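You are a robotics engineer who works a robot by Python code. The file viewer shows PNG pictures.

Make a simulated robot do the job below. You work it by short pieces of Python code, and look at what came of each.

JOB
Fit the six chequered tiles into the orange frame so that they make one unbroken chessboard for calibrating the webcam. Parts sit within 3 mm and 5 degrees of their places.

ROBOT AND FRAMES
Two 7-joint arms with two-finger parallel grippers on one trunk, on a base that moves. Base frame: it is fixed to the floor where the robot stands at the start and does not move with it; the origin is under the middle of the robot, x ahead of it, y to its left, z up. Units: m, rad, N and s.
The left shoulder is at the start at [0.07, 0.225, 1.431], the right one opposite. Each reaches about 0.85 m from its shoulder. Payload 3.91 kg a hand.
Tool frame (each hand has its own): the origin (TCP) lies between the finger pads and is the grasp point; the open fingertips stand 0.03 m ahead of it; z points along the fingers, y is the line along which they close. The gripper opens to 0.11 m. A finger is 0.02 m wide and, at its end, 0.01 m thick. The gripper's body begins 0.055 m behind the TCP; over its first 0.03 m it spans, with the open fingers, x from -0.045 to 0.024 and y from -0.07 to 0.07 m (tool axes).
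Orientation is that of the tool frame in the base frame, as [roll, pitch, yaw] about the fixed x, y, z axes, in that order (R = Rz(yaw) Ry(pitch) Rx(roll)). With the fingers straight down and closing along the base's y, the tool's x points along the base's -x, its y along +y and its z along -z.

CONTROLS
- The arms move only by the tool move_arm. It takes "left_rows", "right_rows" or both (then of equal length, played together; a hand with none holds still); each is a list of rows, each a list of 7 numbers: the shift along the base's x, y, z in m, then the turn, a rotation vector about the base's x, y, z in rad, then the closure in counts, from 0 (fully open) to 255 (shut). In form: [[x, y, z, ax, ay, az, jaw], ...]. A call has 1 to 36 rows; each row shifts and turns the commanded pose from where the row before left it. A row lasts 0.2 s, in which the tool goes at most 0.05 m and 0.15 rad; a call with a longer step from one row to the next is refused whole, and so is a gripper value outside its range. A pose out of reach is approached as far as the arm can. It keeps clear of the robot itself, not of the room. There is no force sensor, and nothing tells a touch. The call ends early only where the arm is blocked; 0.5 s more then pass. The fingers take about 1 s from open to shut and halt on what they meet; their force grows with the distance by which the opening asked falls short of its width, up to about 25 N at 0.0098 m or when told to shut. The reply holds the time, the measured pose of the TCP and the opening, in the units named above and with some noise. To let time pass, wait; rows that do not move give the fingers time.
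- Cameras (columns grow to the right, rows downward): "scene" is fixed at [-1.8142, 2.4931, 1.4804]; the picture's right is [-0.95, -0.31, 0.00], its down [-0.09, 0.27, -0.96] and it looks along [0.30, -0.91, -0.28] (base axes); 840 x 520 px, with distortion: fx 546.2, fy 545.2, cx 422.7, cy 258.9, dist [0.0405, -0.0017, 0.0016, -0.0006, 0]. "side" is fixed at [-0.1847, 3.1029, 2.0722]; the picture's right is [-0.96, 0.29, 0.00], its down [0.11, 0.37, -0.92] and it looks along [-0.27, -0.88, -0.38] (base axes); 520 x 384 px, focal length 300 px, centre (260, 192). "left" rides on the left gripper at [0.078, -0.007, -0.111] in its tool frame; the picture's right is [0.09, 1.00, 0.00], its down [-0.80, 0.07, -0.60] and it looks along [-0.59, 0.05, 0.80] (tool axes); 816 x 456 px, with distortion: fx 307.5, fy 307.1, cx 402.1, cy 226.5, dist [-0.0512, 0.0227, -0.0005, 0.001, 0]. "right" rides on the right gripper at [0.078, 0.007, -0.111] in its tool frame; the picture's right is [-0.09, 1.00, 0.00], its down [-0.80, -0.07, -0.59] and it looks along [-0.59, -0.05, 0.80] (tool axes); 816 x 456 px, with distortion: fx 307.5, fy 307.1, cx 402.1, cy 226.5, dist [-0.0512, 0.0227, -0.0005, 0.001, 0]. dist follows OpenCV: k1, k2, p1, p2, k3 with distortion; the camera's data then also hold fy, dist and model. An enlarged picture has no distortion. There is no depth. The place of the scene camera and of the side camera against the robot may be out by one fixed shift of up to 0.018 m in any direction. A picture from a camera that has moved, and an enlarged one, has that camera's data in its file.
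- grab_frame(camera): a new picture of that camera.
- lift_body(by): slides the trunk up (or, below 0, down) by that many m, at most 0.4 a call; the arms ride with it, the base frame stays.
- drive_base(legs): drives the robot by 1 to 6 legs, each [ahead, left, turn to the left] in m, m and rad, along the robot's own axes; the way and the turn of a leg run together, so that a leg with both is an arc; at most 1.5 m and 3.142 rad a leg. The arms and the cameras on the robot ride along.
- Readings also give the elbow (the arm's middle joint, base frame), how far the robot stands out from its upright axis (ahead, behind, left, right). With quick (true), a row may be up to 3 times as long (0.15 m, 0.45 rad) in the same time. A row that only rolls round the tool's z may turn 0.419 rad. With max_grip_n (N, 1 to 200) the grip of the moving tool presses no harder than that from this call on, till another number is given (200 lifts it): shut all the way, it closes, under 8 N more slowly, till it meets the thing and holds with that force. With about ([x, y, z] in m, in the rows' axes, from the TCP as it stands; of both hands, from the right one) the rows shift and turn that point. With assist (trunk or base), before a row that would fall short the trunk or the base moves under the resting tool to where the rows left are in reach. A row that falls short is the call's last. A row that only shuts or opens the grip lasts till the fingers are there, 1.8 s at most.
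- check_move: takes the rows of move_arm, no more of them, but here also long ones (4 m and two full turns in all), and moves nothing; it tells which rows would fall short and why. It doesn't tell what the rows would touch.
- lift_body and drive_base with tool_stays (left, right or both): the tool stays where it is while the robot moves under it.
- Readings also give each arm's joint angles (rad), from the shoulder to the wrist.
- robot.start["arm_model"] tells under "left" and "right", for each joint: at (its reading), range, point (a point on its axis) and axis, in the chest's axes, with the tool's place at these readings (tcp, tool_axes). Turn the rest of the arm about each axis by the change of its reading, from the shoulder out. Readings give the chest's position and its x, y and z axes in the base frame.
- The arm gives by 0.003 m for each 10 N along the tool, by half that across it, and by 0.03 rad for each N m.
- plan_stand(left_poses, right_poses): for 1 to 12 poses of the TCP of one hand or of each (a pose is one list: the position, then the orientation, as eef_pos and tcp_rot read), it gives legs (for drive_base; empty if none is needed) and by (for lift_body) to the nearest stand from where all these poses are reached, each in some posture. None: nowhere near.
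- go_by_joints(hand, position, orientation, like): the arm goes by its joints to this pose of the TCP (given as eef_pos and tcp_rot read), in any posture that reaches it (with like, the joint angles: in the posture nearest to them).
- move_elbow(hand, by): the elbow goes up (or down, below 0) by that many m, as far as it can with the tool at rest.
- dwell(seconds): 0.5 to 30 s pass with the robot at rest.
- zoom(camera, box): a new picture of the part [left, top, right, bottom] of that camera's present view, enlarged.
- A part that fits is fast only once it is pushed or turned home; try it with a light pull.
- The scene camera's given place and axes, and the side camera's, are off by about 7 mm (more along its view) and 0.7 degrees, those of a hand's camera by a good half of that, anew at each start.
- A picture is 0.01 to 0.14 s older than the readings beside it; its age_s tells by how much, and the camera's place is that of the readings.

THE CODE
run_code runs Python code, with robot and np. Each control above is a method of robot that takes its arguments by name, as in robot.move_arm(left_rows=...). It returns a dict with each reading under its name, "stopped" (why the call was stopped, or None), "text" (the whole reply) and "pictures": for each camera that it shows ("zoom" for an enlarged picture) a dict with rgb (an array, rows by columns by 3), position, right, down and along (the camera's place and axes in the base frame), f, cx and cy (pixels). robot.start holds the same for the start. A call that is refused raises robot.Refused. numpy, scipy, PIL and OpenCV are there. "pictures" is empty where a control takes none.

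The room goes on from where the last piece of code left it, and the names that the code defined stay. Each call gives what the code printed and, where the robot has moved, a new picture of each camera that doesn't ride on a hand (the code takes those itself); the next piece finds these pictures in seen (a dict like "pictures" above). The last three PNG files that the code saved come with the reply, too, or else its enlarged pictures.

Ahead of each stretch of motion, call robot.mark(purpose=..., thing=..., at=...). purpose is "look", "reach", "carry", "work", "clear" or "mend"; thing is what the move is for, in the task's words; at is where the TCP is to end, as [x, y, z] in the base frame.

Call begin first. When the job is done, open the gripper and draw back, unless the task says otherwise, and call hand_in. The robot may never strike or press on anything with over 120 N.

Request:
begin()

```text
The code runs in /workdir/runs/start0.
time: 0.0
left_eef_pos: [0.4602, 0.2225, 1.111]
left_tcp_rot: [-3.141, -0.002, -3.141]
left_opening: 0.11
left_joint angles: [1.637, 0.855, -1.833, 1.817, -1.354, -0.01, 2.527]
left_elbow: [0.2807, 0.4385, 1.439]
right_eef_pos: [0.2932, -0.0938, 1.0501]
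right_tcp_rot: [3.142, 0.0, 3.141]
right_opening: 0.1099
right_joint angles: [-0.302, 0.237, -0.552, 2.274, 0.106, -1.894, 0.492]
right_elbow: [0.0005, -0.284, 1.1438]
trunk travel left (down, up): [-0.926, 0.014]
robot x, y, heading: [-0.0001, -0.0017, -0.005]
stands out: [0.516, 0.265, 0.513, 0.355]
chest position: [0.0041, 0.0014, 1.4305]
chest axes: [[1.0, 0.0, -0.0029], [0.0, 1.0, -0.0008], [0.0029, 0.0008, 1.0]]
at 0 s; pictures: scene, side
```

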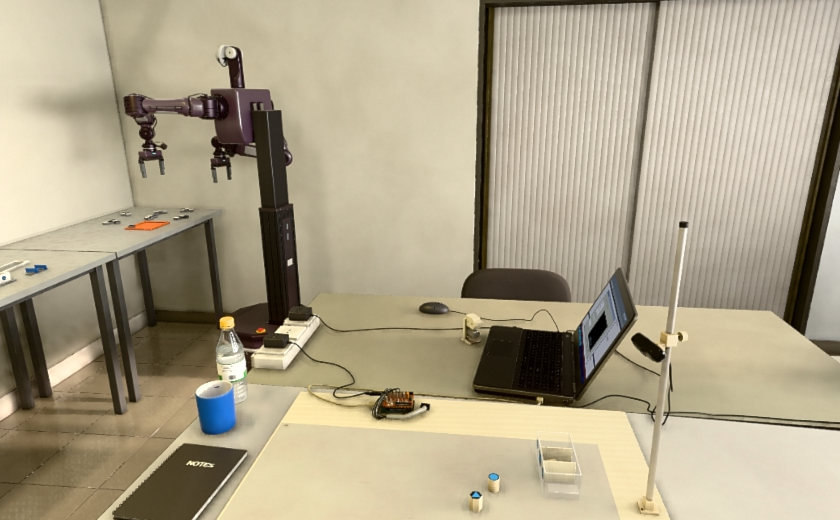

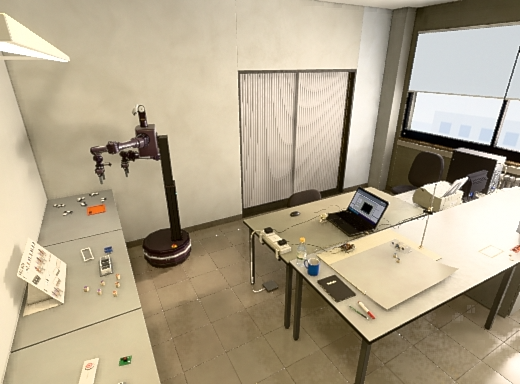

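```python
from PIL import Image
import cv2
def save(p,name,scale=1):
    im=Image.fromarray(np.asarray(p['rgb']).astype(np.uint8))
    if scale!=1: im=im.resize((int(im.width*scale),int(im.height*scale)),Image.LANCZOS)
    im.save(name)
print(robot.start.keys())
print(robot.start['arm_model'])
z=robot.zoom(camera='scene',box=[80,180,220,260])
print(z['text'])
Z1=z['pictures']['zoom']; save(Z1,'z1.png')
L0=robot.grab_frame(camera='left')['pictures']['left']; save(L0,'l0.png',1.5)
R0=robot.grab_frame(camera='right')['pictures']['right']; save(R0,'r0.png',1.5)
for p in (Z1,L0,R0): print({k:v for k,v in p.items() if k!='rgb'},p['rgb'].shape)
```

```text
dict_keys(['stopped', 'text', 'time', 'left_eef_pos', 'left_tcp_rot', 'left_opening', 'left_joint angles', 'left_elbow', 'right_eef_pos', 'right_tcp_rot', 'right_opening', 'right_joint angles', 'right_elbow', 'trunk travel left (down, up)', 'robot x, y, heading', 'stands out', 'chest position', 'chest axes', 'pictures', 'arm_model'])
{'left': {'at': [1.63694, 0.85469, -1.8326, 1.81689, -1.3535, -0.01065, 2.52636], 'range': [[-1.15192, 2.96706], [-0.40143, 2.56563], [-2.56563, 2.56563], [0.03491, 2.51327], [-1.46608, 1.46608], [-2.00713, 2.00713], [-3.00197, 3.00197]], 'point': [[0.0658, 0.1539, 0.0005], [0.0658, 0.2239, 0.0006], [0.1248, 0.2918, 0.0047], [0.2772, 0.4375, 0.0101], [0.4539, 0.2215, -0.0508], [0.4536, 0.221, -0.1258], [0.4539, 0.2211, -0.1808]], 'axis': [[0.0, -1.0, -0.0008], [-0.069, -0.0008, 0.9976], [-0.6549, -0.7544, -0.0458], [-0.1282, 0.1706, -0.977], [-0.8166, -0.5771, 0.0063], [-0.5772, 0.8166, -0.0023], [-0.0049, -0.0006, 1.0]], 'slides': [False, False, False, False, False, False, False], 'tcp': [0.4545, 0.2212, -0.3158], 'tool_axes': [[-1.0, -0.0001, -0.0049], [-0.0001, 1.0, 0.0006], [0.0049, 0.0006,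 -1.0]]}, 'right': {'at': [-0.30212, 0.23667, -0.55117, 2.27451, 0.10699, -1.89455, 0.49271], 'range': [[-1.15192, 2.96706], [-0.40143, 2.56563], [-2.56563, 2.56563], [0.03491, 2.51327], [-1.46608, 1.46608], [-2.00713, 2.00713], [-3.00197, 3.00197]], 'point': [[0.0658, -0.1561, 0.0003], [0.0658, -0.2261, 0.0002], [0.04, -0.2472, -0.0834], [-0.0046, -0.2861, -0.2859], [0.223, -0.1292, -0.2135], [0.2855, -0.0956, -0.1893], [0.2858, -0.0956, -0.2443]], 'axis': [[0.0, -1.0, -0.0008], [-0.9556, -0.0002, 0.2948], [-0.2866, -0.2338, -0.9291], [0.5594, -0.8281, 0.0359], [0.2848, 0.1513, -0.9466], [0.473, -0.8811, 0.0014], [0.0047, 0.0009, -1.0]], 'slides': [False, False, False, False, False, False, False], 'tcp': [0.2864, -0.0954, -0.3793], 'tool_axes': [[-1.0, -0.0001, -0.0047], [-0.0001, 1.0, 0.0009], [0.0047, 0.0009, -1.0]]}}
6.18 times; it has an f, cx and cy of its own
{'position': array([-1.8142,  2.4931,  1.4804]), 'right': array([-0.9496, -0.3134,  0.    ]), 'down': array([-0.0877,  0.2658, -0.96  ]), 'along': array([ 0.3008, -0.9117, -0.2799]), 'f': 3378.0, 'cx': 2085.5, 'cy': 499.9, 'age_s': 0.076} (519, 840, 3)
{'position': array([0.3834, 0.2164, 1.2207]), 'right': array([-8.770e-02,  9.961e-01,  3.000e-04]), 'down': array([0.8015, 0.0704, 0.5939]), 'along': array([ 0.5916,  0.0523, -0.8045]), 'f': 307.5, 'cx': 402.1, 'cy': 226.5, 'fy': 307.1, 'dist': array([-0.0512,  0.0227, -0.0005,  0.001 ,  0.    ]), 'model': 'radial', 'age_s': 0.028} (456, 816, 3)
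{'position': array([ 0.2143, -0.0878,  1.1613]), 'right': array([ 0.0889,  0.996 , -0.0013]), 'down': array([ 0.8011, -0.0708,  0.5944]), 'along': array([ 0.592 , -0.0539, -0.8041]), 'f': 307.5, 'cx': 402.1, 'cy': 226.5, 'fy': 307.1, 'dist': array([-0.0512,  0.0227, -0.0005,  0.001 ,  0.    ]), 'model': 'radial', 'age_s': 0.027} (456, 816, 3)
at 0 s; pictures: z1.png, l0.png, r0.png
```

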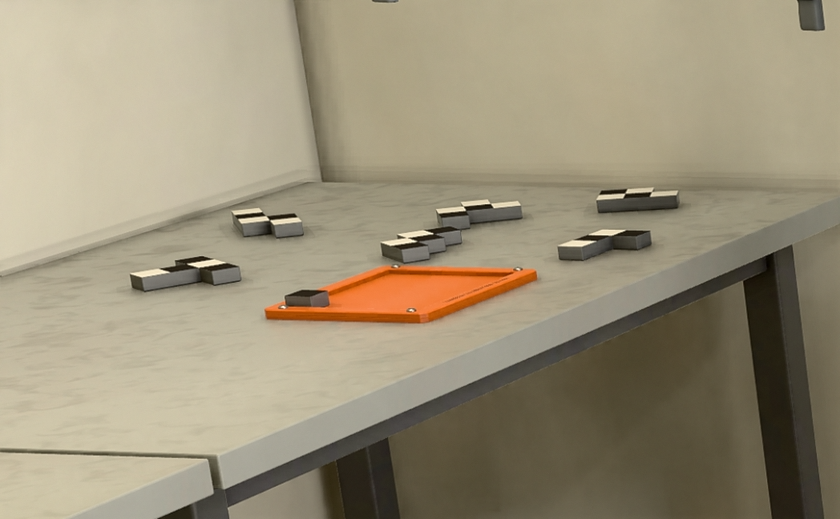

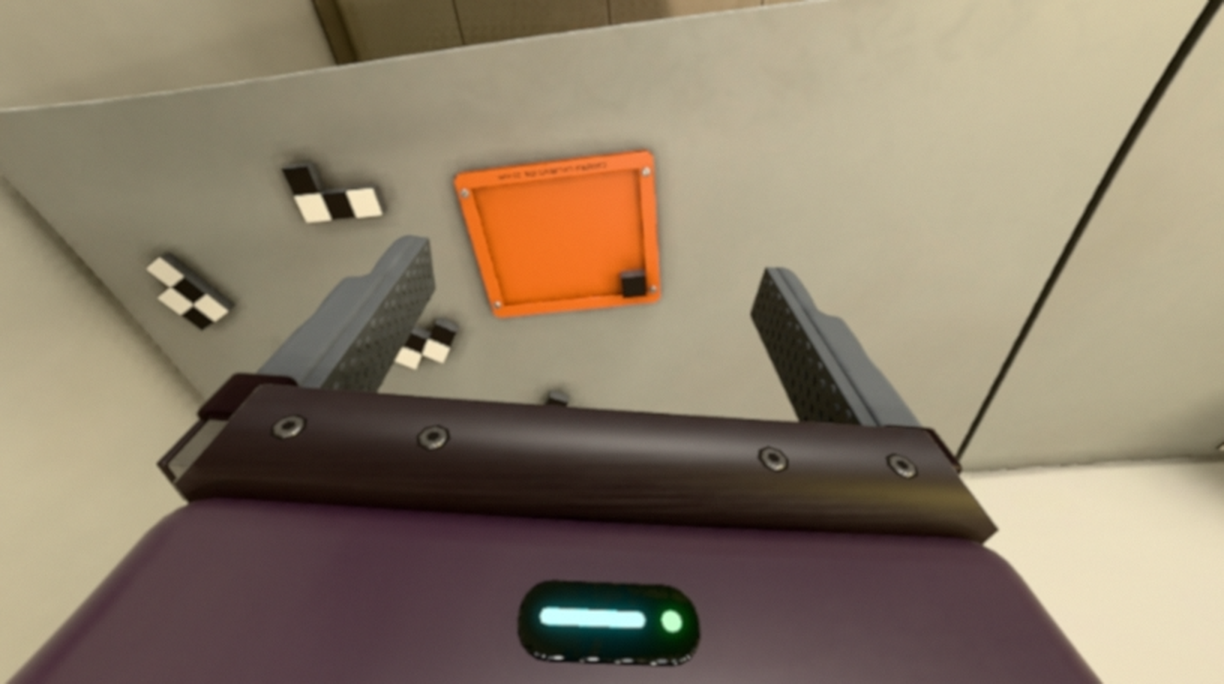

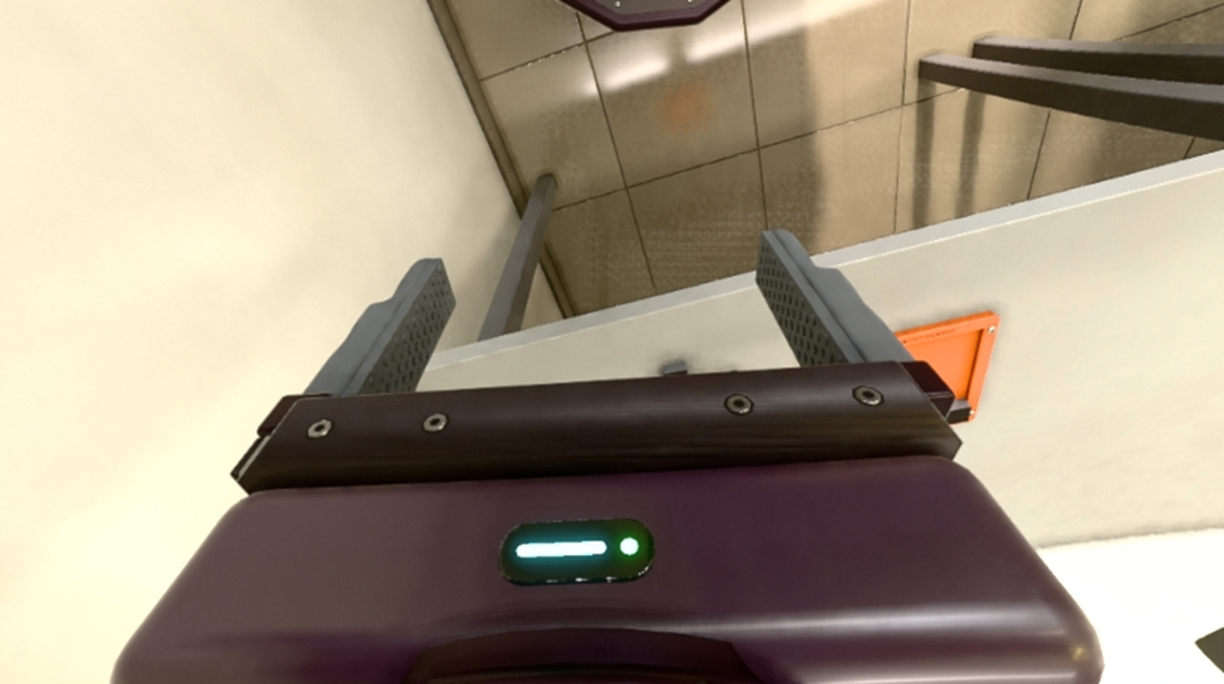

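```python
def zoom(cam,box,name=None):
    p=robot.zoom(camera=cam,box=box)['pictures']['zoom']
    if name: save(p,name)
    return p
LZ1=zoom('left',[280,80,460,230],'a.png')
LZ2=zoom('left',[80,90,320,260],'b.png')
SZ=zoom('side',[45,180,125,230],'c.png')
for p in (LZ1,LZ2,SZ): print({k:v for k,v in p.items() if k!='rgb'},p['rgb'].shape)
```

```text
{'position': array([0.3834, 0.2164, 1.2207]), 'right': array([-8.770e-02,  9.961e-01,  3.000e-04]), 'down': array([0.8015, 0.0704, 0.5939]), 'along': array([ 0.5916,  0.0523, -0.8045]), 'f': 911.2, 'cx': 505.6, 'cy': 442.1, 'age_s': 0.028} (453, 816, 3)
{'position': array([0.3834, 0.2164, 1.2207]), 'right': array([-8.770e-02,  9.961e-01,  3.000e-04]), 'down': array([0.8015, 0.0704, 0.5939]), 'along': array([ 0.5916,  0.0523, -0.8045]), 'f': 793.6, 'cx': 943.9, 'cy': 362.7, 'age_s': 0.028} (453, 816, 3)
{'position': array([-0.1847,  3.1029,  2.0722]), 'right': array([-0.9577,  0.2877,  0.    ]), 'down': array([ 0.1105,  0.3677, -0.9233]), 'along': array([-0.2656, -0.8843, -0.384 ]), 'f': 1951.2, 'cx': 1397.5, 'cy': 107.5, 'age_s': 0.084} (384, 520, 3)
at 0 s; pictures: a.png, b.png, c.png
```

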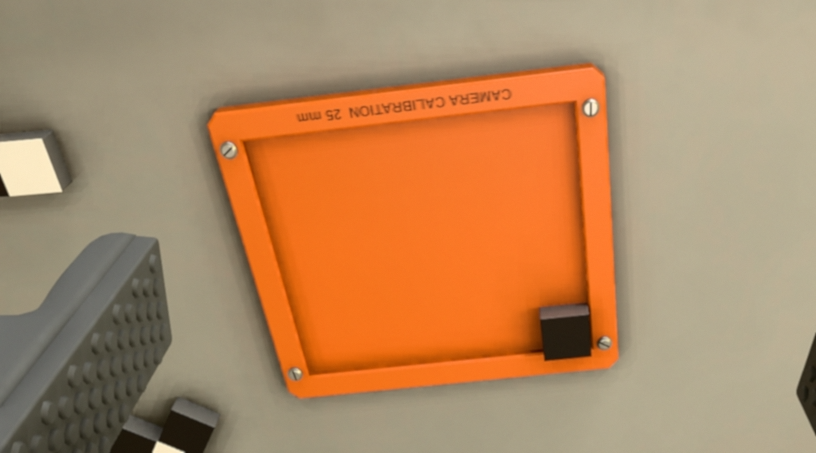

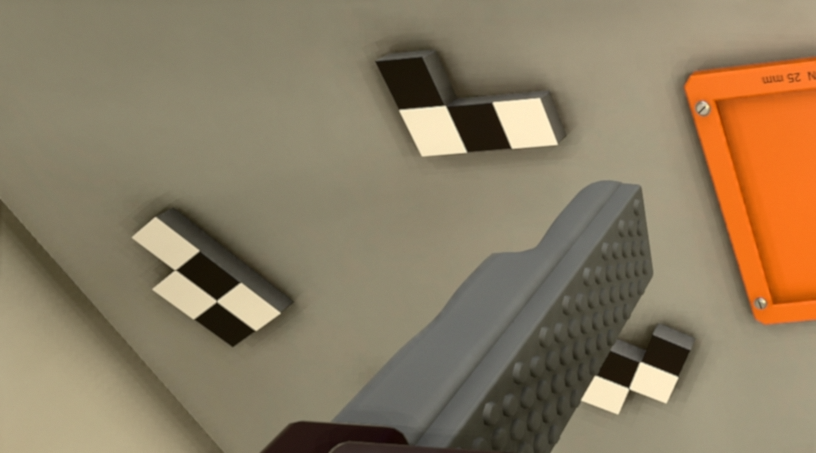

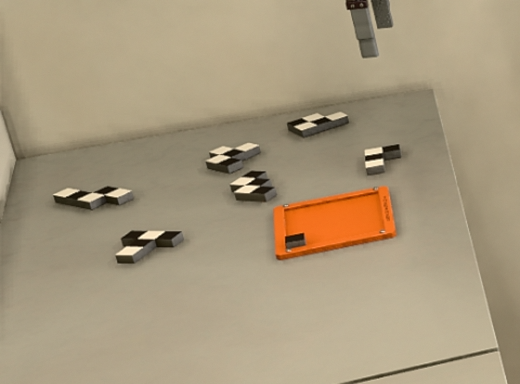

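```python
def Rcam(p): return np.array([p['right'],p['down'],p['along']])
def Kd(p):
    K=np.array([[p['f'],0,p['cx']],[0,p.get('fy',p['f']),p['cy']],[0,0,1.]])
    d=np.array(p['dist'],float) if 'dist' in p and p['dist'] is not None else np.zeros(5)
    return K,d
def ray(p,uv):
    K,d=Kd(p)
    n=cv2.undistortPoints(np.array(uv,float).reshape(-1,1,2),K,d).reshape(-1,2)
    v=np.c_[n,np.ones(len(n))]@Rcam(p)
    return v/np.linalg.norm(v,axis=1,keepdims=True)
def onz(p,uv,z):
    v=ray(p,uv); o=np.array(p['position'])
    return o+v*((z-o[2])/v[:,2])[:,None]
def proj(p,X):
    K,d=Kd(p); X=np.array(X,float).reshape(-1,3)
    Xc=(X-np.array(p['position']))@Rcam(p).T
    x=Xc[:,0]/Xc[:,2]; y=Xc[:,1]/Xc[:,2]; r2=x*x+y*y
    k=1+d[0]*r2+d[1]*r2*r2+d[4]*r2**3
    xd=x*k+2*d[2]*x*y+d[3]*(r2+2*x*x); yd=y*k+d[2]*(r2+2*y*y)+2*d[3]*x*y
    return np.c_[K[0,0]*xd+K[0,2],K[1,1]*yd+K[1,2]]
def tri(obs):
    A=np.zeros((3,3));b=np.zeros(3)
    for p,uv in obs:
        v=ray(p,[uv])[0];M=np.eye(3)-np.outer(v,v);A+=M;b+=M@np.array(p['position'])
    X=np.linalg.solve(A,b)
    return X,[np.round(proj(p,X)[0]-uv,1) for p,uv in obs]
for a,b,c in [((229,150),(518,269),(375,189)),((590,107),(411,310),(383,231)),((604,343),(283,308),(288,249)),((295,374),(396,266),(287,206))]:
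    print(tri([(LZ1,a),(Z1,b)]),tri([(LZ1,a),(SZ,c)]))
sc=[(229,150),(590,107),(604,343),(295,374)]
for z in (0.74,0.76,0.78,0.8):
    P=onz(LZ1,sc,z); print(z,np.round(P[:,:2],4).tolist(),np.round(np.linalg.norm(P-np.roll(P,1,0),axis=1),4))
top=[(378,60),(424,58),(446,104),(399,108),(421,156),(467,152),(512,148),(558,145),(539,97),(493,100)]
for z in (0.74,0.76,0.78,0.8):
    P=onz(LZ2,top,z); print(z,np.round(np.linalg.norm(P[4]-P[7])/3,4),np.linalg.norm(P[0]-P[4])/2)
```

```text
(array([0.50929421, 0.09068859, 0.82155496]), [array([-42.8, -47.5]), array([-29.9,   0.3])]) (array([0.5233446 , 0.10994496, 0.83221784]), [array([-0.3, -2.6]), array([-0.8,  0. ])])
(array([0.47734339, 0.24723189, 0.82452389]), [array([-30.2, -47.5]), array([-28.4,  -4.7])]) (array([0.49102359, 0.26146624, 0.82891525]), [array([ 0.1, -7.3]), array([-2.3, -0.1])])
(array([0.58798221, 0.2718244 , 0.82770319]), [array([-21.5, -36.6]), array([-24.6,  -9.3])]) (array([0.60711416, 0.28519266, 0.82793792]), [array([-0. ,  0.1]), array([-0. ,  0.1])])
(array([0.61695765, 0.11894995, 0.82872554]), [array([-28.5, -38.5]), array([-27.4,  -6. ])]) (array([0.63783085, 0.13197916, 0.82948986]), [array([-0. ,  0.2]), array([0. , 0.1])])
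0.74 [[0.5579, 0.0847], [0.5191, 0.2722], [0.6572, 0.3006], [0.6959, 0.1127]] [0.1408 0.1915 0.141  0.1919]
0.76 [[0.5507, 0.0902], [0.5134, 0.2698], [0.6458, 0.2971], [0.6829, 0.117]] [0.1349 0.1835 0.1351 0.1839]
0.78 [[0.5434, 0.0956], [0.5078, 0.2675], [0.6344, 0.2936], [0.6699, 0.1213]] [0.1291 0.1755 0.1293 0.1759]
0.8 [[0.5362, 0.1011], [0.5021, 0.2652], [0.623, 0.2901], [0.6569, 0.1256]] [0.1232 0.1676 0.1234 0.1679]
0.74 0.0296 0.029415391485665993
0.76 0.0284 0.028191534964523254
0.78 0.0271 0.026967678443380463
0.8 0.0259 0.02574382192223778
at 0 s; pictures: none, as the robot has not moved
```

```python
def rect(p,z,x0,x1,y0,y1,res=0.0005,interp=cv2.INTER_CUBIC):
    # picture: up = +x, left = +y
    xs=np.arange(x1,x0,-res); ys=np.arange(y1,y0,-res)
    X,Y=np.meshgrid(xs,ys,indexing='ij')
    uv=proj(p,np.c_[X.ravel(),Y.ravel(),np.full(X.size,z)]).reshape(X.shape+(2,)).astype(np.float32)
    return cv2.remap(np.asarray(p['rgb']).astype(np.uint8),uv[...,0],uv[...,1],interp)
def grid(im,x0,x1,y0,y1,res,step=0.05):
    im=im.copy()
    for x in np.arange(np.ceil(x0/step)*step,x1,step):
        r=int(round((x1-x)/res)); cv2.line(im,(0,r),(8,r),(0,0,255),1); cv2.putText(im,'%.2f'%x,(10,r+4),0,0.4,(0,0,255),1)
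    for y in np.arange(np.ceil(y0/step)*step,y1,step):
        c=int(round((y1-y)/res)); cv2.line(im,(c,0),(c,8),(0,0,255),1); cv2.putText(im,'%.2f'%y,(c-15,20),0,0.4,(0,0,255),1)
    return im
B=(0.42,0.98,-0.25,0.38)
for p,n,z in((SZ,'a.png',0.83),(Z1,'b.png',0.83),(L0,'c.png',0.814)):
    Image.fromarray(grid(rect(p,z,*B,res=0.0006),*B,0.0006)).save(n)
```

```text
at 0 s; pictures: a.png, b.png, c.png
```

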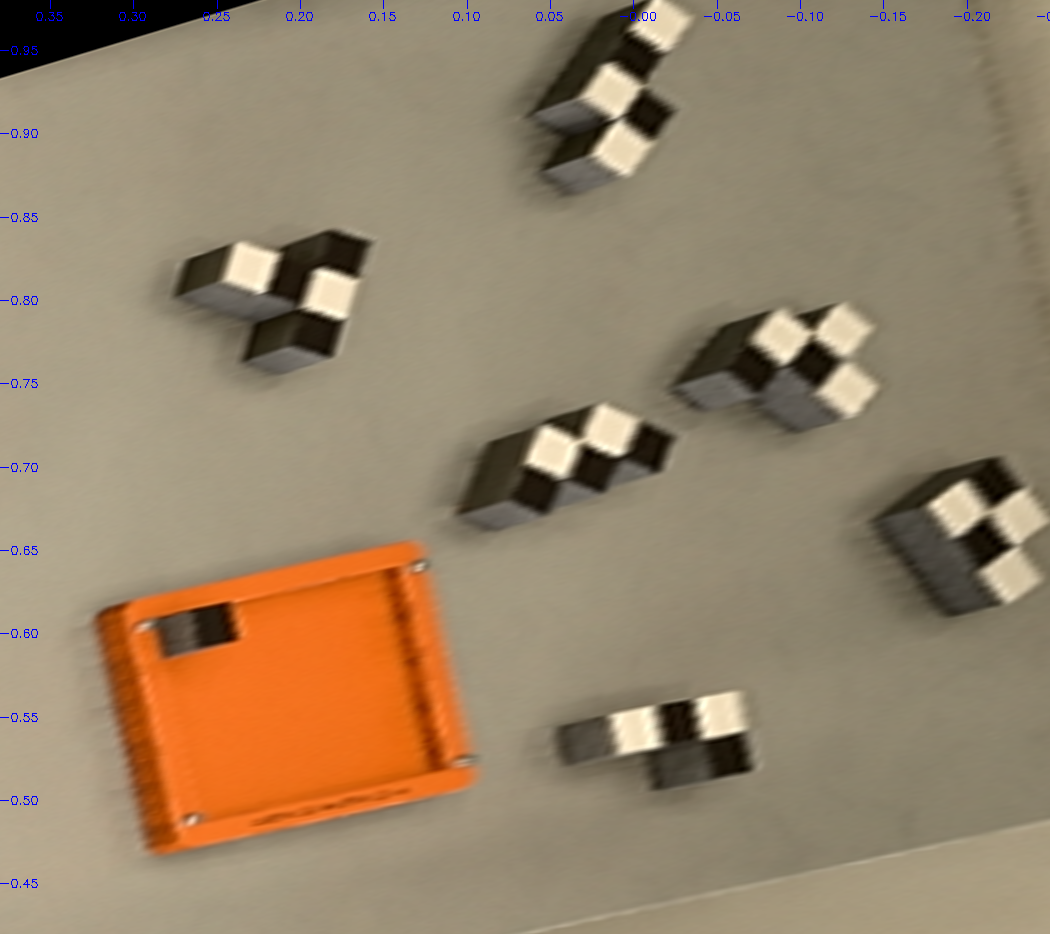

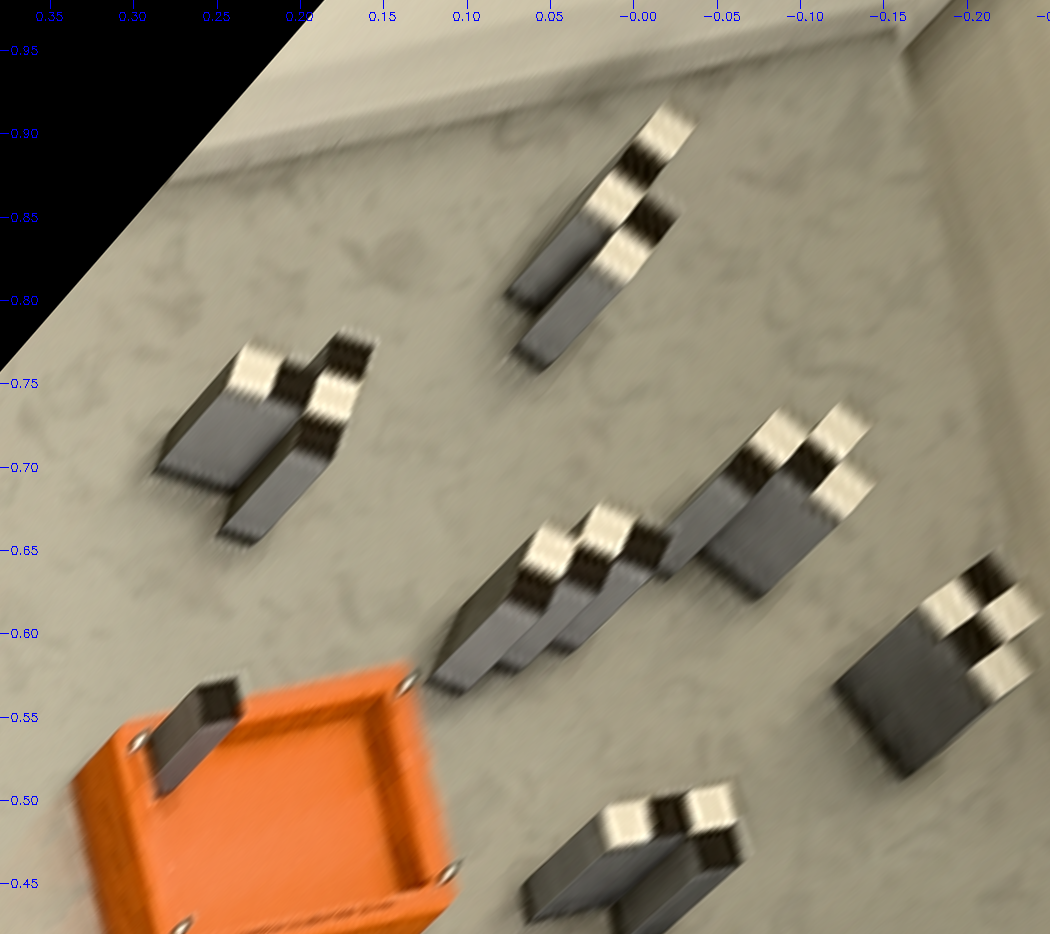

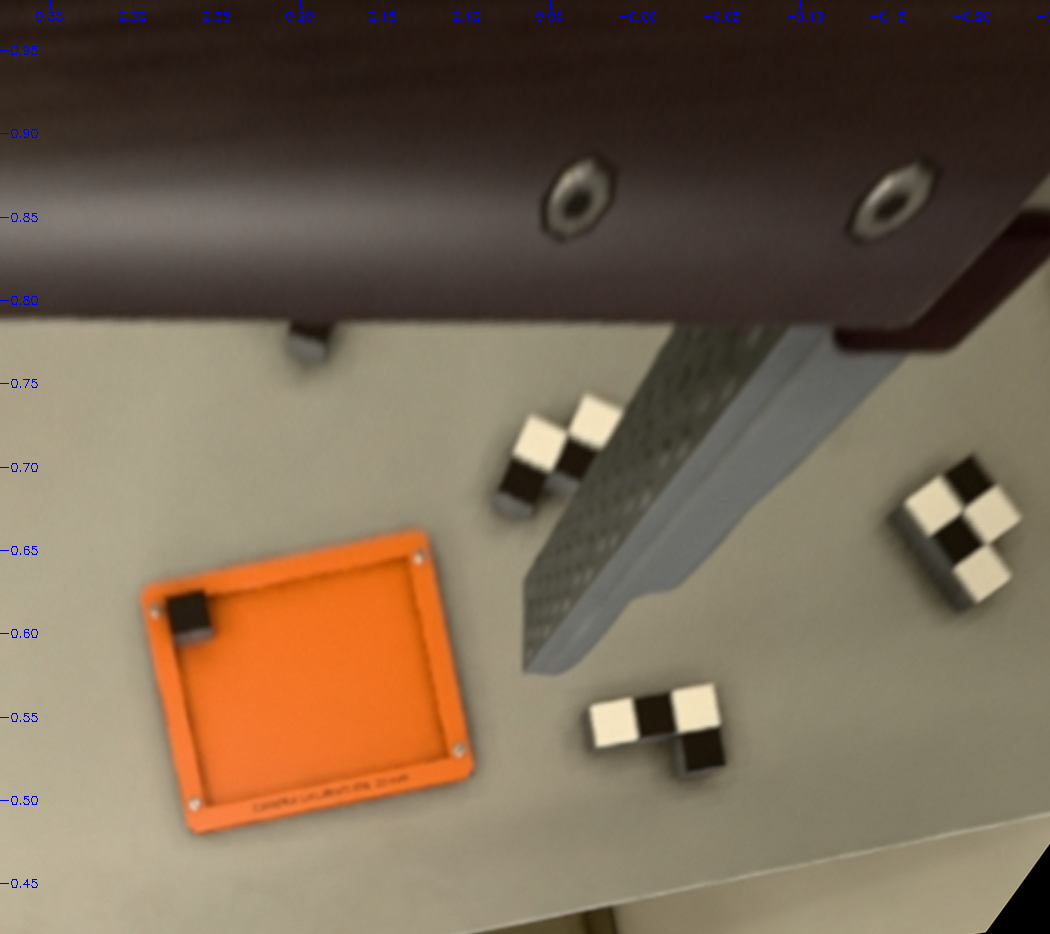

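```python
# rough cell centres (x,y) in base frame, colour 1=black; from the side view
raw={
'L':[((0.541,0.000),0),((0.547,-0.026),1),((0.552,-0.052),0),((0.526,-0.057),1)],
'P':[((0.674,-0.192),0),((0.692,-0.215),1),((0.670,-0.230),0),((0.654,-0.209),1),((0.635,-0.225),0)],
'W':[((0.685,0.058),1),((0.709,0.049),0),((0.698,0.022),1),((0.722,0.013),0),((0.711,-0.011),1)],
'T':[((0.820,0.229),0),((0.811,0.205),1),((0.803,0.182),0),((0.828,0.173),1),((0.778,0.189),1)],
'N':[((0.966,-0.017),0),((0.946,-0.002),1),((0.925,0.013),0),((0.910,-0.009),1),((0.890,0.007),0)],
'F':[((0.757,-0.069),1),((0.778,-0.087),0),((0.762,-0.108),1),((0.782,-0.126),0),((0.745,-0.129),0)]}
def rot2(a): return np.array([[np.cos(a),-np.sin(a)],[np.sin(a),np.cos(a)]])
shape={};pose0={}
for k,v in raw.items():
    P=np.array([a for a,b in v]);best=None
    for a in np.radians(np.arange(-45,45,0.5)):
        Q=(P-P[0])@rot2(a)/0.026; e=np.abs(Q-np.round(Q)).sum()
        if best is None or e<best[0]: best=(e,a,np.round(Q).astype(int))
    shape[k]=[(int(q[0]),int(q[1]),b) for q,(a,b) in zip(best[2],v)]
    pose0[k]=(P[0],best[1]); print(k,round(best[0],2),np.degrees(best[1]),shape[k])
# board: i along +x (0..4), j along +y (0..5); fixed black at (4,5)
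import itertools
def rq(c,q):
    x,y=c
    for _ in range(q%4): x,y=-y,x
    return x,y
pl={}
for k,s in shape.items():
    pl[k]=[]
    for q in range(4):
        for i in range(-5,10):
            for j in range(-5,11):
                cs=[(rq((a,b),q)[0]+i,rq((a,b),q)[1]+j,c) for a,b,c in s]
                if all(0<=a<5 and 0<=b<6 and (a,b)!=(4,5) and ((a+b)%2)==c for a,b,c in cs):
                    pl[k].append((q,i,j,frozenset((a,b) for a,b,c in cs)))
sols=[]
def rec(ks,used,cur):
    if not ks: sols.append(dict(cur));return
    for p in pl[ks[0]]:
        if not (p[3]&used): rec(ks[1:],used|p[3],cur+[(ks[0],p)])
rec(list(shape),frozenset(),[])
for s in sols:
    print({k:v[:3] for k,v in s.items()})
    for i in range(4,-1,-1):
        print(' '.join(next((k for k,v in s.items() if (i,j) in v[3]),'#') for j in range(5,-1,-1)))
```

```text
L 0.13 12.000000000000002 [(0, 0, 0), (0, -1, 1), (0, -2, 0), (-1, -2, 1)]
P 0.3 40.0 [(0, 0, 0), (0, -1, 1), (-1, -1, 0), (-1, 0, 1), (-2, 0, 0)]
W 0.19 -24.000000000000004 [(0, 0, 1), (1, 0, 0), (1, -1, 1), (2, -1, 0), (2, -2, 1)]
T 0.22 -20.0 [(0, 0, 0), (0, -1, 1), (0, -2, 0), (1, -2, 1), (-1, -2, 1)]
N 0.32 -36.0 [(0, 0, 0), (-1, 0, 1), (-2, 0, 0), (-2, -1, 1), (-3, -1, 0)]
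F 0.6 -40.5 [(0, 0, 1), (1, 0, 0), (1, -1, 1), (2, -1, 0), (1, -2, 0)]
{'L': (3, 2, 0), 'P': (3, 4, 0), 'W': (1, 2, 1), 'T': (2, 1, 3), 'N': (1, 0, 4), 'F': (1, 2, 3)}
# F W P P P
F F W W P P
T F F W W L
T T T N N L
T N N N L L
at 0 s; pictures: none, as the robot has not moved
```

```python
print('table front',onz(L0,np.array([(2,111),(330,66),(820,1)])/1.5,0.80))
print('table right',onz(L0,np.array([(5,178),(100,285),(195,395)])/1.5,0.80))
print('table back',onz(L0,np.array([(965,470),(1200,461)])/1.5,0.80))
print('table seam',onz(L0,np.array([(962,455),(1215,5)])/1.5,0.80))
print('skirting right',onz(R0,np.array([(447,0),(500,135),(578,312)])/1.5,0.0))
print('wall at skirting top',onz(R0,np.array([(427,0),(480,128),(565,315)])/1.5,0.08))
print('legs',onz(R0,np.array([(546,180),(922,65),(977,47)])/1.5,0.0))
print('base front',onz(R0,np.array([(620,28),(695,22)])/1.5,0.2))
a=zoom('left',[220,130,356,206],'a.png')
b=zoom('left',[450,150,586,226],'b.png')
c=zoom('scene',[100,20,340,370],'c.png')
FA,FB=a,b
```

```text
table front [[ 0.49969023 -0.27977806  0.8       ]
 [ 0.43972524  0.00112358  0.8       ]
 [ 0.36504882  0.37723001  0.8       ]]
table right [[ 0.55787678 -0.31762748  0.8       ]
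 [ 0.66762275 -0.30072387  0.8       ]
 [ 0.82700318 -0.27131918  0.8       ]]
table back [[0.8850933  0.79725741 0.8       ]
 [0.83473925 1.11680629 0.8       ]]
table seam [[0.85282733 0.77342366 0.8       ]
 [0.34811008 0.66512149 0.8       ]]
skirting right [[ 0.17322072 -0.40921611  0.        ]
 [ 0.44389588 -0.35634031  0.        ]
 [ 0.9594296  -0.23156275  0.        ]]
wall at skirting top [[ 0.17224184 -0.42546176  0.08      ]
 [ 0.40938346 -0.37867662  0.08      ]
 [ 0.91483385 -0.25923235  0.08      ]]
legs [[ 0.56028683 -0.26410422  0.        ]
 [ 0.37835524  0.60286242  0.        ]
 [ 0.3538823   0.71090195  0.        ]]
base front [[ 0.24843317 -0.06286467  0.2       ]
 [ 0.25084545  0.0676635   0.2       ]]
at 0 s; pictures: a.png, b.png, c.png
```

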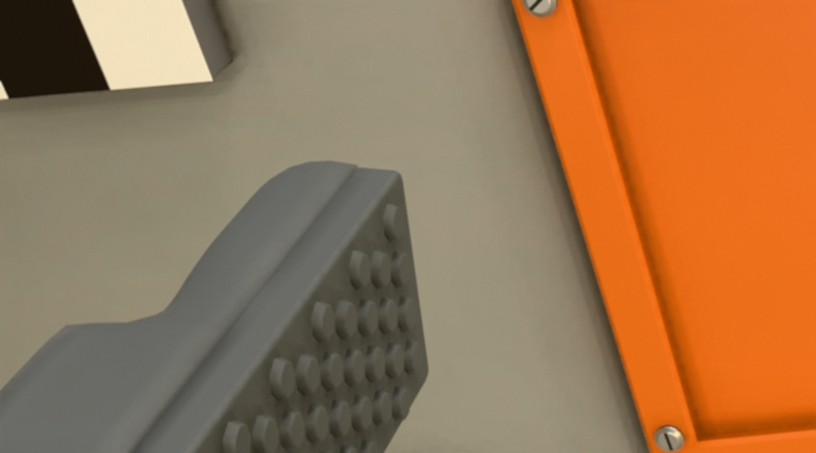

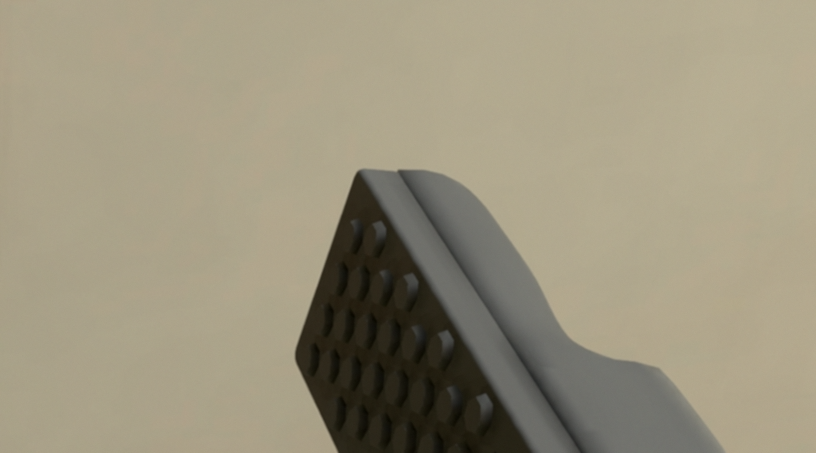

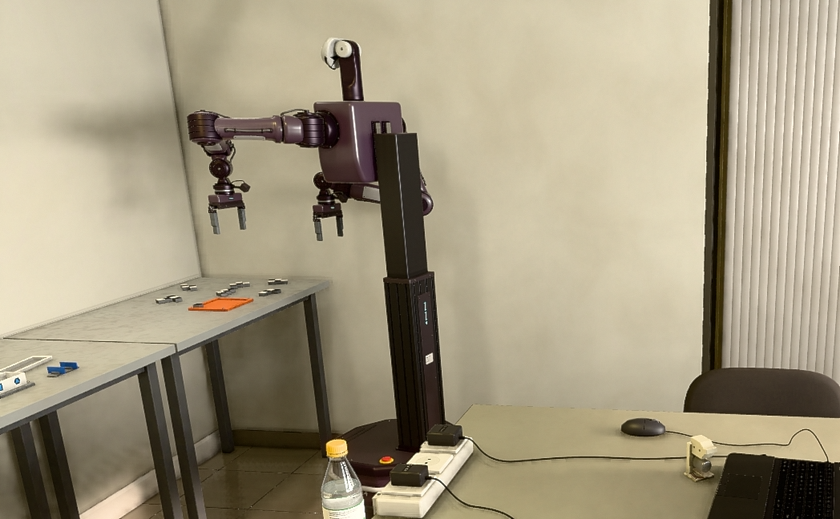

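```python
from scipy.spatial.transform import Rotation as Rot
from scipy.optimize import least_squares, minimize
AM=robot.start['arm_model']
def rodr(a,t):
    K=np.array([[0,-a[2],a[1]],[a[2],0,-a[0]],[-a[1],a[0],0]])
    return np.eye(3)+np.sin(t)*K+(1-np.cos(t))*K@K
_M={h:(np.array(AM[h]['at']),np.array(AM[h]['point']),np.array(AM[h]['axis'])/np.linalg.norm(AM[h]['axis'],axis=1,keepdims=True),np.array(AM[h]['tcp']),np.array(AM[h]['tool_axes']).T,np.array(AM[h]['range'])) for h in AM}
def fk(q,h='right'):
    at,P,A,tcp,Rt,rg=_M[h]
    R=np.eye(3);t=np.zeros(3);pts=[];axs=[]
    for i in range(7):
        pts.append(R@P[i]+t);axs.append(R@A[i])
        Ri=rodr(A[i],q[i]-at[i]); t=R@(P[i]-Ri@P[i])+t; R=R@Ri
    return R@tcp+t,R@Rt,np.array(pts),np.array(axs)
def Rdown(psi): return Rot.from_euler('z',psi).as_matrix()@np.diag([-1.,1,-1])
rg=_M['right'][5]; qm=rg.mean(1); qr=(rg[:,1]-rg[:,0])/2
def ik(p,R,q0,it=60,ns=0.15):
    q=np.array(q0,float)
    for k in range(it):
        x,Rx,pts,axs=fk(q)
        e=np.r_[p-x,0.3*Rot.from_matrix(R@Rx.T).as_rotvec()]
        J=np.vstack([np.cross(axs,x-pts).T,0.3*axs.T])
        Ji=J.T@np.linalg.inv(J@J.T+1e-4*np.eye(6))
        s=(q-qm)/qr
        dq=Ji@e+(np.eye(7)-np.linalg.pinv(J)@J)@(-ns*s**5)
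        m=np.abs(dq).max()
        if m>0.3: dq*=0.3/m
        q=np.clip(q+dq,rg[:,0],rg[:,1])
    x,Rx,pts,axs=fk(q)
    return q,np.linalg.norm(p-x)+0.3*np.linalg.norm(Rot.from_matrix(R@Rx.T).as_rotvec()),pts
TH=np.radians(11.5)
def uv2xy(u,v): return rot2(TH)@np.array([u,v])
def xy2uv(p): return rot2(-TH)@np.array(p[:2])
# (u,v,psi in room frame)
tg=[('F',0.735,-0.25,-52),('Fp',0.625,0.11,90),('W',0.70,-0.11,-35),('Wp',0.61,0.06,90),('P',0.63,-0.335,28),('Pp',0.64,0.01,-90),('T',0.835,0.035,148),('T2',0.835,0.035,-32),('Tp',0.575,0.11,0),('Tp2',0.575,0.11,-180),('L',0.53,-0.138,90),('Lp',0.575,0.01,0),('N',0.90,-0.185,-47),('Np',0.56,0.06,90)]
qs=np.array(robot.start['right_joint angles'])
def test(bu,bv,hd,cz,verbose=True):
    q=qs.copy();worst=1e9
    for n,u,v,ps in tg:
        out=[]
        for z in (0.92,0.835):
            p=np.r_[rot2(-hd)@np.array([u-bu,v-bv]),z-cz]
            q,e,pts=ik(p,Rdown(np.radians(ps)-hd),q)
            mg=(qr-np.abs(q-qm)); el=rot2(hd)@pts[3][:2]+[bu,bv]
            out.append('e%.3f q%s m%.2f el %s %.2f'%(e,np.round(q,1),mg.min(),np.round(el,2),pts[3][2]+cz))
        if verbose: print(n,' | '.join(out))
test(0.33,0.17,0,1.28)
```

```text
F e0.000 q[ 0.1  0.1  0.4  1.9  0.2 -2.   0.3] m0.02 el [ 0.43 -0.1 ] 0.99 | e0.000 q[ 0.   0.1  0.4  1.7  0.3 -1.8  0.2] m0.25 el [ 0.42 -0.09] 0.98
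Fp e0.000 q[-0.2  0.2 -0.6  2.2  0.1 -2.  -1. ] m0.03 el [ 0.36 -0.09] 0.98 | e0.000 q[-0.2  0.2 -0.7  2.   0.2 -1.7 -1. ] m0.28 el [ 0.34 -0.11] 0.99
W e0.000 q[-0.2  0.2  0.   2.1  0.4 -2.   0.3] m0.00 el [ 0.37 -0.1 ] 0.98 | e0.000 q[-0.2  0.1  0.   2.   0.5 -1.8  0.2] m0.25 el [ 0.35 -0.08] 0.98
Wp e0.000 q[-0.3  0.2 -0.5  2.3  0.1 -1.9 -1.1] m0.06 el [ 0.32 -0.12] 1.00 | e0.000 q[-0.4  0.3 -0.5  2.1  0.2 -1.7 -1.2] m0.32 el [ 0.31 -0.13] 1.00
P e0.000 q[-0.1  0.1  0.8  2.   0.2 -2.  -1.5] m0.01 el [ 0.39 -0.1 ] 0.98 | e0.000 q[-0.1 -0.   0.8  1.8  0.2 -1.8 -1.5] m0.25 el [ 0.39 -0.07] 0.98
Pp e0.000 q[-0.2  0.4 -0.5  2.3  0.5 -2.   1.6] m0.03 el [ 0.35 -0.15] 1.00 | e0.000 q[-0.3  0.3 -0.5  2.1  0.6 -1.7  1.5] m0.29 el [ 0.32 -0.13] 1.00
T e0.091 q[ 0.6  0.2 -0.8  1.5  1.2 -2.   3. ] m0.00 el [ 0.57 -0.11] 1.04 | e0.000 q[ 0.4  0.  -0.5  1.3  1.3 -1.8  2.9] m0.12 el [ 0.53 -0.05] 1.01
T2 e0.000 q[ 0.3 -0.  -0.3  1.6  0.2 -1.9  0.6] m0.06 el [ 0.5  -0.05] 1.00 | e0.000 q[ 0.2 -0.  -0.3  1.5  0.3 -1.7  0.6] m0.29 el [ 0.49 -0.04] 0.99
Tp e0.000 q[-0.2  0.3 -0.8  2.3  0.2 -2.   0.7] m0.06 el [ 0.35 -0.14] 1.00 | e0.000 q[-0.3  0.4 -0.8  2.1  0.3 -1.7  0.6] m0.31 el [ 0.33 -0.15] 1.00
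Tp2 e0.183 q[ 0.6  0.5 -1.6  2.3  1.3 -2.   3. ] m0.00 el [ 0.54 -0.19] 1.06 | e0.053 q[ 0.2  0.5 -1.4  2.1  1.3 -1.8  3. ] m0.00 el [ 0.45 -0.17] 1.01
L e0.247 q[-0.8  0.6 -0.1  2.5  1.4 -1.9  3. ] m0.00 el [ 0.24 -0.22] 1.09 | e0.121 q[-0.7  0.2 -0.1  2.3  1.5 -1.7  3. ] m0.00 el [ 0.23 -0.11] 1.03
Lp e0.000 q[-0.3  0.6 -0.7  2.5  0.8 -1.9  0.1] m0.04 el [ 0.33 -0.22] 1.04 | e0.000 q[-0.5  0.4 -0.6  2.2  0.8 -1.6 -0.1] m0.27 el [ 0.28 -0.17] 1.03
N e0.000 q[ 0.5  0.2  0.1  1.3  0.5 -1.9  0.2] m0.15 el [ 0.56 -0.11] 1.04 | e0.000 q[ 0.5  0.1  0.1  1.1  0.5 -1.6  0.2] m0.39 el [ 0.56 -0.09] 1.03
Np e0.000 q[-0.5  0.4 -0.6  2.5  0.1 -1.9 -1. ] m0.05 el [ 0.29 -0.16] 1.02 | e0.000 q[-0.5  0.4 -0.6  2.2  0.3 -1.6 -1.1] m0.27 el [ 0.28 -0.17] 1.02
at 0 s; pictures: none, as the robot has not moved
```

```python
def test(bu,bv,hd,cz,verbose=False):
    res=[]
    for n,u,v,ps in tg:
        q=qs.copy(); q[6]=np.clip(0.4-np.radians(ps),-2.9,2.9)
        out=[];mm=9
        for z in (0.93,0.83):
            p=np.r_[rot2(-hd)@np.array([u-bu,v-bv]),z-cz]
            q,e,pts=ik(p,Rdown(np.radians(ps)-hd),q)
            mg=(qr-np.abs(q-qm)); el=rot2(hd)@pts[3][:2]+[bu,bv]
            mm=min(mm,mg.min() if e<0.001 else -e)
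            out.append('e%.3f q%s m%.2f el %s %.2f'%(e,np.round(q,1),mg.min(),np.round(el,2),pts[3][2]+cz))
        res.append('%s %.2f'%(n,mm))
        if verbose: print(n,' | '.join(out))
    print(bu,bv,hd,cz,' '.join(res))
tg=[t for t in tg if t[0] not in('T2','Tp2')]
for bu,bv,cz in [(0.33,0.15,1.36),(0.33,0.1,1.36),(0.36,0.1,1.38),(0.38,0.1,1.43),(0.40,0.1,1.43),(0.40,0.15,1.43),(0.36,0.1,1.43)]:
    test(bu,bv,0,cz)
test(0.39,0.12,0,1.43,True)
poses=[list(np.r_[uv2xy(u,v),0.83])+list(Rot.from_matrix(Rdown(np.radians(ps)+TH)).as_euler('xyz')) for n,u,v,ps in tg]
r=robot.plan_stand(right_poses=poses);print(r['text'])
```

```text
0.33 0.15 0 1.36 F 0.21 Fp 0.23 W 0.22 Wp 0.26 P 0.21 Pp 0.25 T 0.25 Tp 0.26 L 0.12 Lp 0.22 N 0.33 Np 0.25
0.33 0.1 0 1.36 F 0.21 Fp 0.21 W 0.22 Wp 0.24 P 0.21 Pp 0.23 T 0.27 Tp 0.23 L 0.10 Lp 0.28 N 0.32 Np 0.27
0.36 0.1 0 1.38 F 0.26 Fp 0.28 W 0.29 Wp 0.31 P 0.19 Pp 0.31 T 0.30 Tp 0.30 L 0.11 Lp 0.28 N 0.33 Np 0.34
0.38 0.1 0 1.43 F 0.34 Fp 0.43 W 0.43 Wp 0.47 P 0.17 Pp 0.47 T 0.35 Tp 0.45 L 0.14 Lp 0.40 N 0.43 Np 0.46
0.4 0.1 0 1.43 F 0.31 Fp 0.43 W 0.44 Wp 0.48 P 0.13 Pp 0.49 T 0.36 Tp 0.45 L 0.06 Lp 0.38 N 0.42 Np 0.44
0.4 0.15 0 1.43 F 0.32 Fp 0.47 W 0.36 Wp 0.42 P 0.21 Pp 0.43 T 0.38 Tp 0.46 L 0.13 Lp 0.32 N 0.44 Np 0.36
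0.36 0.1 0 1.43 F 0.36 Fp 0.42 W 0.42 Wp 0.45 P 0.22 Pp 0.45 T 0.34 Tp 0.44 L 0.21 Lp 0.43 N 0.44 Np 0.49
F e0.000 q[-0.2 -0.1  0.4  1.8  0.3 -1.6  0.2] m0.32 el [ 0.41 -0.09] 1.13 | e0.000 q[-0.1 -0.1  0.5  1.5 -0.  -1.3  0.4] m0.33 el [ 0.43 -0.09] 1.13
Fp e0.000 q[-0.2  0.3 -0.9  1.9  0.1 -1.6 -0.8] m0.44 el [ 0.41 -0.17] 1.14 | e0.000 q[-0.2  0.2 -0.9  1.6  0.  -1.3 -0.7] m0.62 el [ 0.41 -0.16] 1.14
W e0.000 q[-0.5  0.  -0.1  2.   0.3 -1.5  0.4] m0.42 el [ 0.34 -0.11] 1.15 | e0.000 q[-0.4  0.   0.   1.7 -0.  -1.3  0.6] m0.41 el [ 0.36 -0.11] 1.14
Wp e0.000 q[-0.4  0.4 -0.8  2.   0.2 -1.5 -0.9] m0.48 el [ 0.37 -0.2 ] 1.16 | e0.000 q[-0.3  0.3 -0.8  1.7  0.  -1.3 -0.8] m0.71 el [ 0.38 -0.18] 1.15
P e0.000 q[-0.2 -0.2  0.8  1.9  0.3 -1.6 -1.6] m0.18 el [ 0.41 -0.05] 1.14 | e0.000 q[-0.2 -0.2  0.9  1.5 -0.2 -1.3 -1.2] m0.24 el [ 0.41 -0.07] 1.13
Pp e0.000 q[-0.4  0.3 -0.6  2.   0.6 -1.5  1.7] m0.48 el [ 0.35 -0.18] 1.16 | e0.000 q[-0.5  0.1 -0.5  1.7  0.4 -1.2  1.6] m0.48 el [ 0.34 -0.12] 1.15
T e0.000 q[ 0.1 -0.  -0.3  1.5 -0.5 -1.6 -1.8] m0.37 el [ 0.5  -0.09] 1.13 | e0.000 q[ 0.3  0.1 -0.5  1.1 -0.7 -1.2 -1.4] m0.52 el [ 0.56 -0.13] 1.15
Tp e0.000 q[-0.2  0.4 -1.1  2.   0.1 -1.5  1. ] m0.47 el [ 0.4  -0.21] 1.15 | e0.000 q[-0.2  0.3 -1.   1.7  0.1 -1.3  1. ] m0.72 el [ 0.41 -0.18] 1.14
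L e0.000 q[-1.   0.1  0.2  2.2 -0.7 -1.2 -0.9] m0.12 el [ 0.21 -0.15] 1.26 | e0.000 q[-0.8  0.7 -0.3  1.9 -0.4 -0.9 -0.5] m0.38 el [ 0.31 -0.29] 1.25
Lp e0.000 q[-0.6  0.5 -0.7  2.2  0.2 -1.4  0.6] m0.36 el [ 0.32 -0.23] 1.19 | e0.000 q[-0.5  0.4 -0.7  1.8  0.  -1.2  0.8] m0.67 el [ 0.34 -0.22] 1.18
N e0.000 q[ 0.2  0.   0.2  1.3  0.1 -1.6  0.6] m0.44 el [ 0.55 -0.12] 1.14 | e0.000 q[ 0.3  0.1  0.2  0.9 -0.1 -1.2  0.7] m0.48 el [ 0.57 -0.13] 1.15
Np e0.000 q[-0.4  0.5 -1.   2.1  0.2 -1.5 -0.7] m0.42 el [ 0.37 -0.24] 1.18 | e0.000 q[-0.3  0.4 -0.9  1.8  0.  -1.2 -0.6] m0.76 el [ 0.38 -0.22] 1.16
0.39 0.12 0 1.43 F 0.32 Fp 0.44 W 0.41 Wp 0.48 P 0.18 Pp 0.48 T 0.37 Tp 0.47 L 0.12 Lp 0.36 N 0.44 Np 0.42
legs: [[0.375, 0.15, 0.0], [0.0, 0.0, 0.262]]
by: -0.1
at 0 s; pictures: scene, side
```

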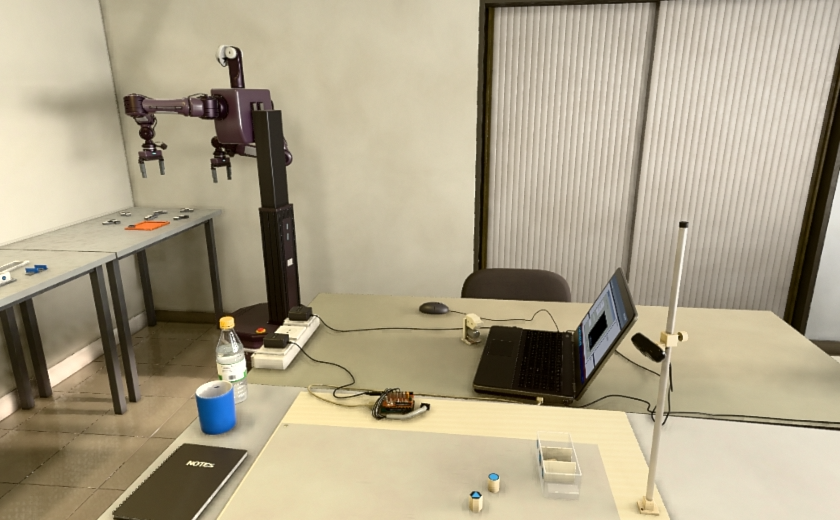

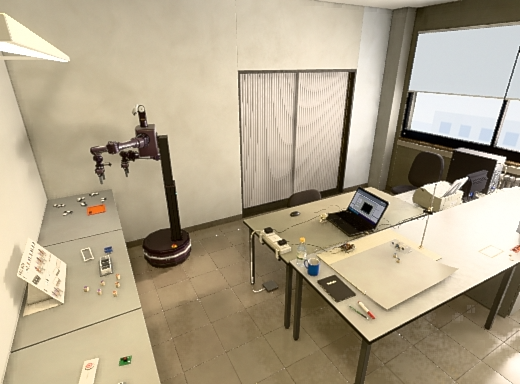

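```python
def show(r):
    print({k:(np.round(r[k],4).tolist() if not isinstance(r[k],(str,type(None))) else r[k]) for k in ('time','stopped','right_eef_pos','right_tcp_rot','right_opening','right_joint angles','right_elbow','chest position','robot x, y, heading') if k in r})
robot.mark(purpose='reach',thing='chequered tiles and orange frame',at=list(np.r_[uv2xy(0.643,0.056),1.05]))
r=robot.drive_base(legs=[[0.333,0.187,0.205]])
print(r['text'])
g=robot.grab_frame(camera='right'); print(g.keys()); print(g['text'])
R1=g['pictures']['right']; save(R1,'a.png',1.5)
L1=robot.grab_frame(camera='left')['pictures']['left']; save(L1,'b.png',1.5)
```

```text
time: 3.2
left_eef_pos: [0.722, 0.5339, 1.1109]
left_tcp_rot: [-3.139, -0.004, -2.934]
left_opening: 0.11
left_joint angles: [1.635, 0.853, -1.833, 1.815, -1.353, -0.009, 2.524]
left_elbow: [0.5007, 0.7078, 1.4383]
right_eef_pos: [0.6238, 0.1889, 1.0503]
right_tcp_rot: [-3.139, -0.002, -2.933]
right_opening: 0.1099
right_joint angles: [-0.3, 0.236, -0.552, 2.272, 0.106, -1.897, 0.492]
right_elbow: [0.3738, -0.0605, 1.1467]
trunk travel left (down, up): [-0.926, 0.014]
robot x, y, heading: [0.3123, 0.2194, 0.206]
stands out: [0.517, 0.265, 0.514, 0.354]
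chest position: [0.3202, 0.2225, 1.4307]
chest axes: [[0.9784, 0.2067, -0.0036], [-0.2067, 0.9784, -0.0012], [0.0033, 0.0019, 1.0]]
dict_keys(['stopped', 'text', 'taken', 'pictures'])
taken
at 3 s; pictures: scene, side, a.png, b.png
```

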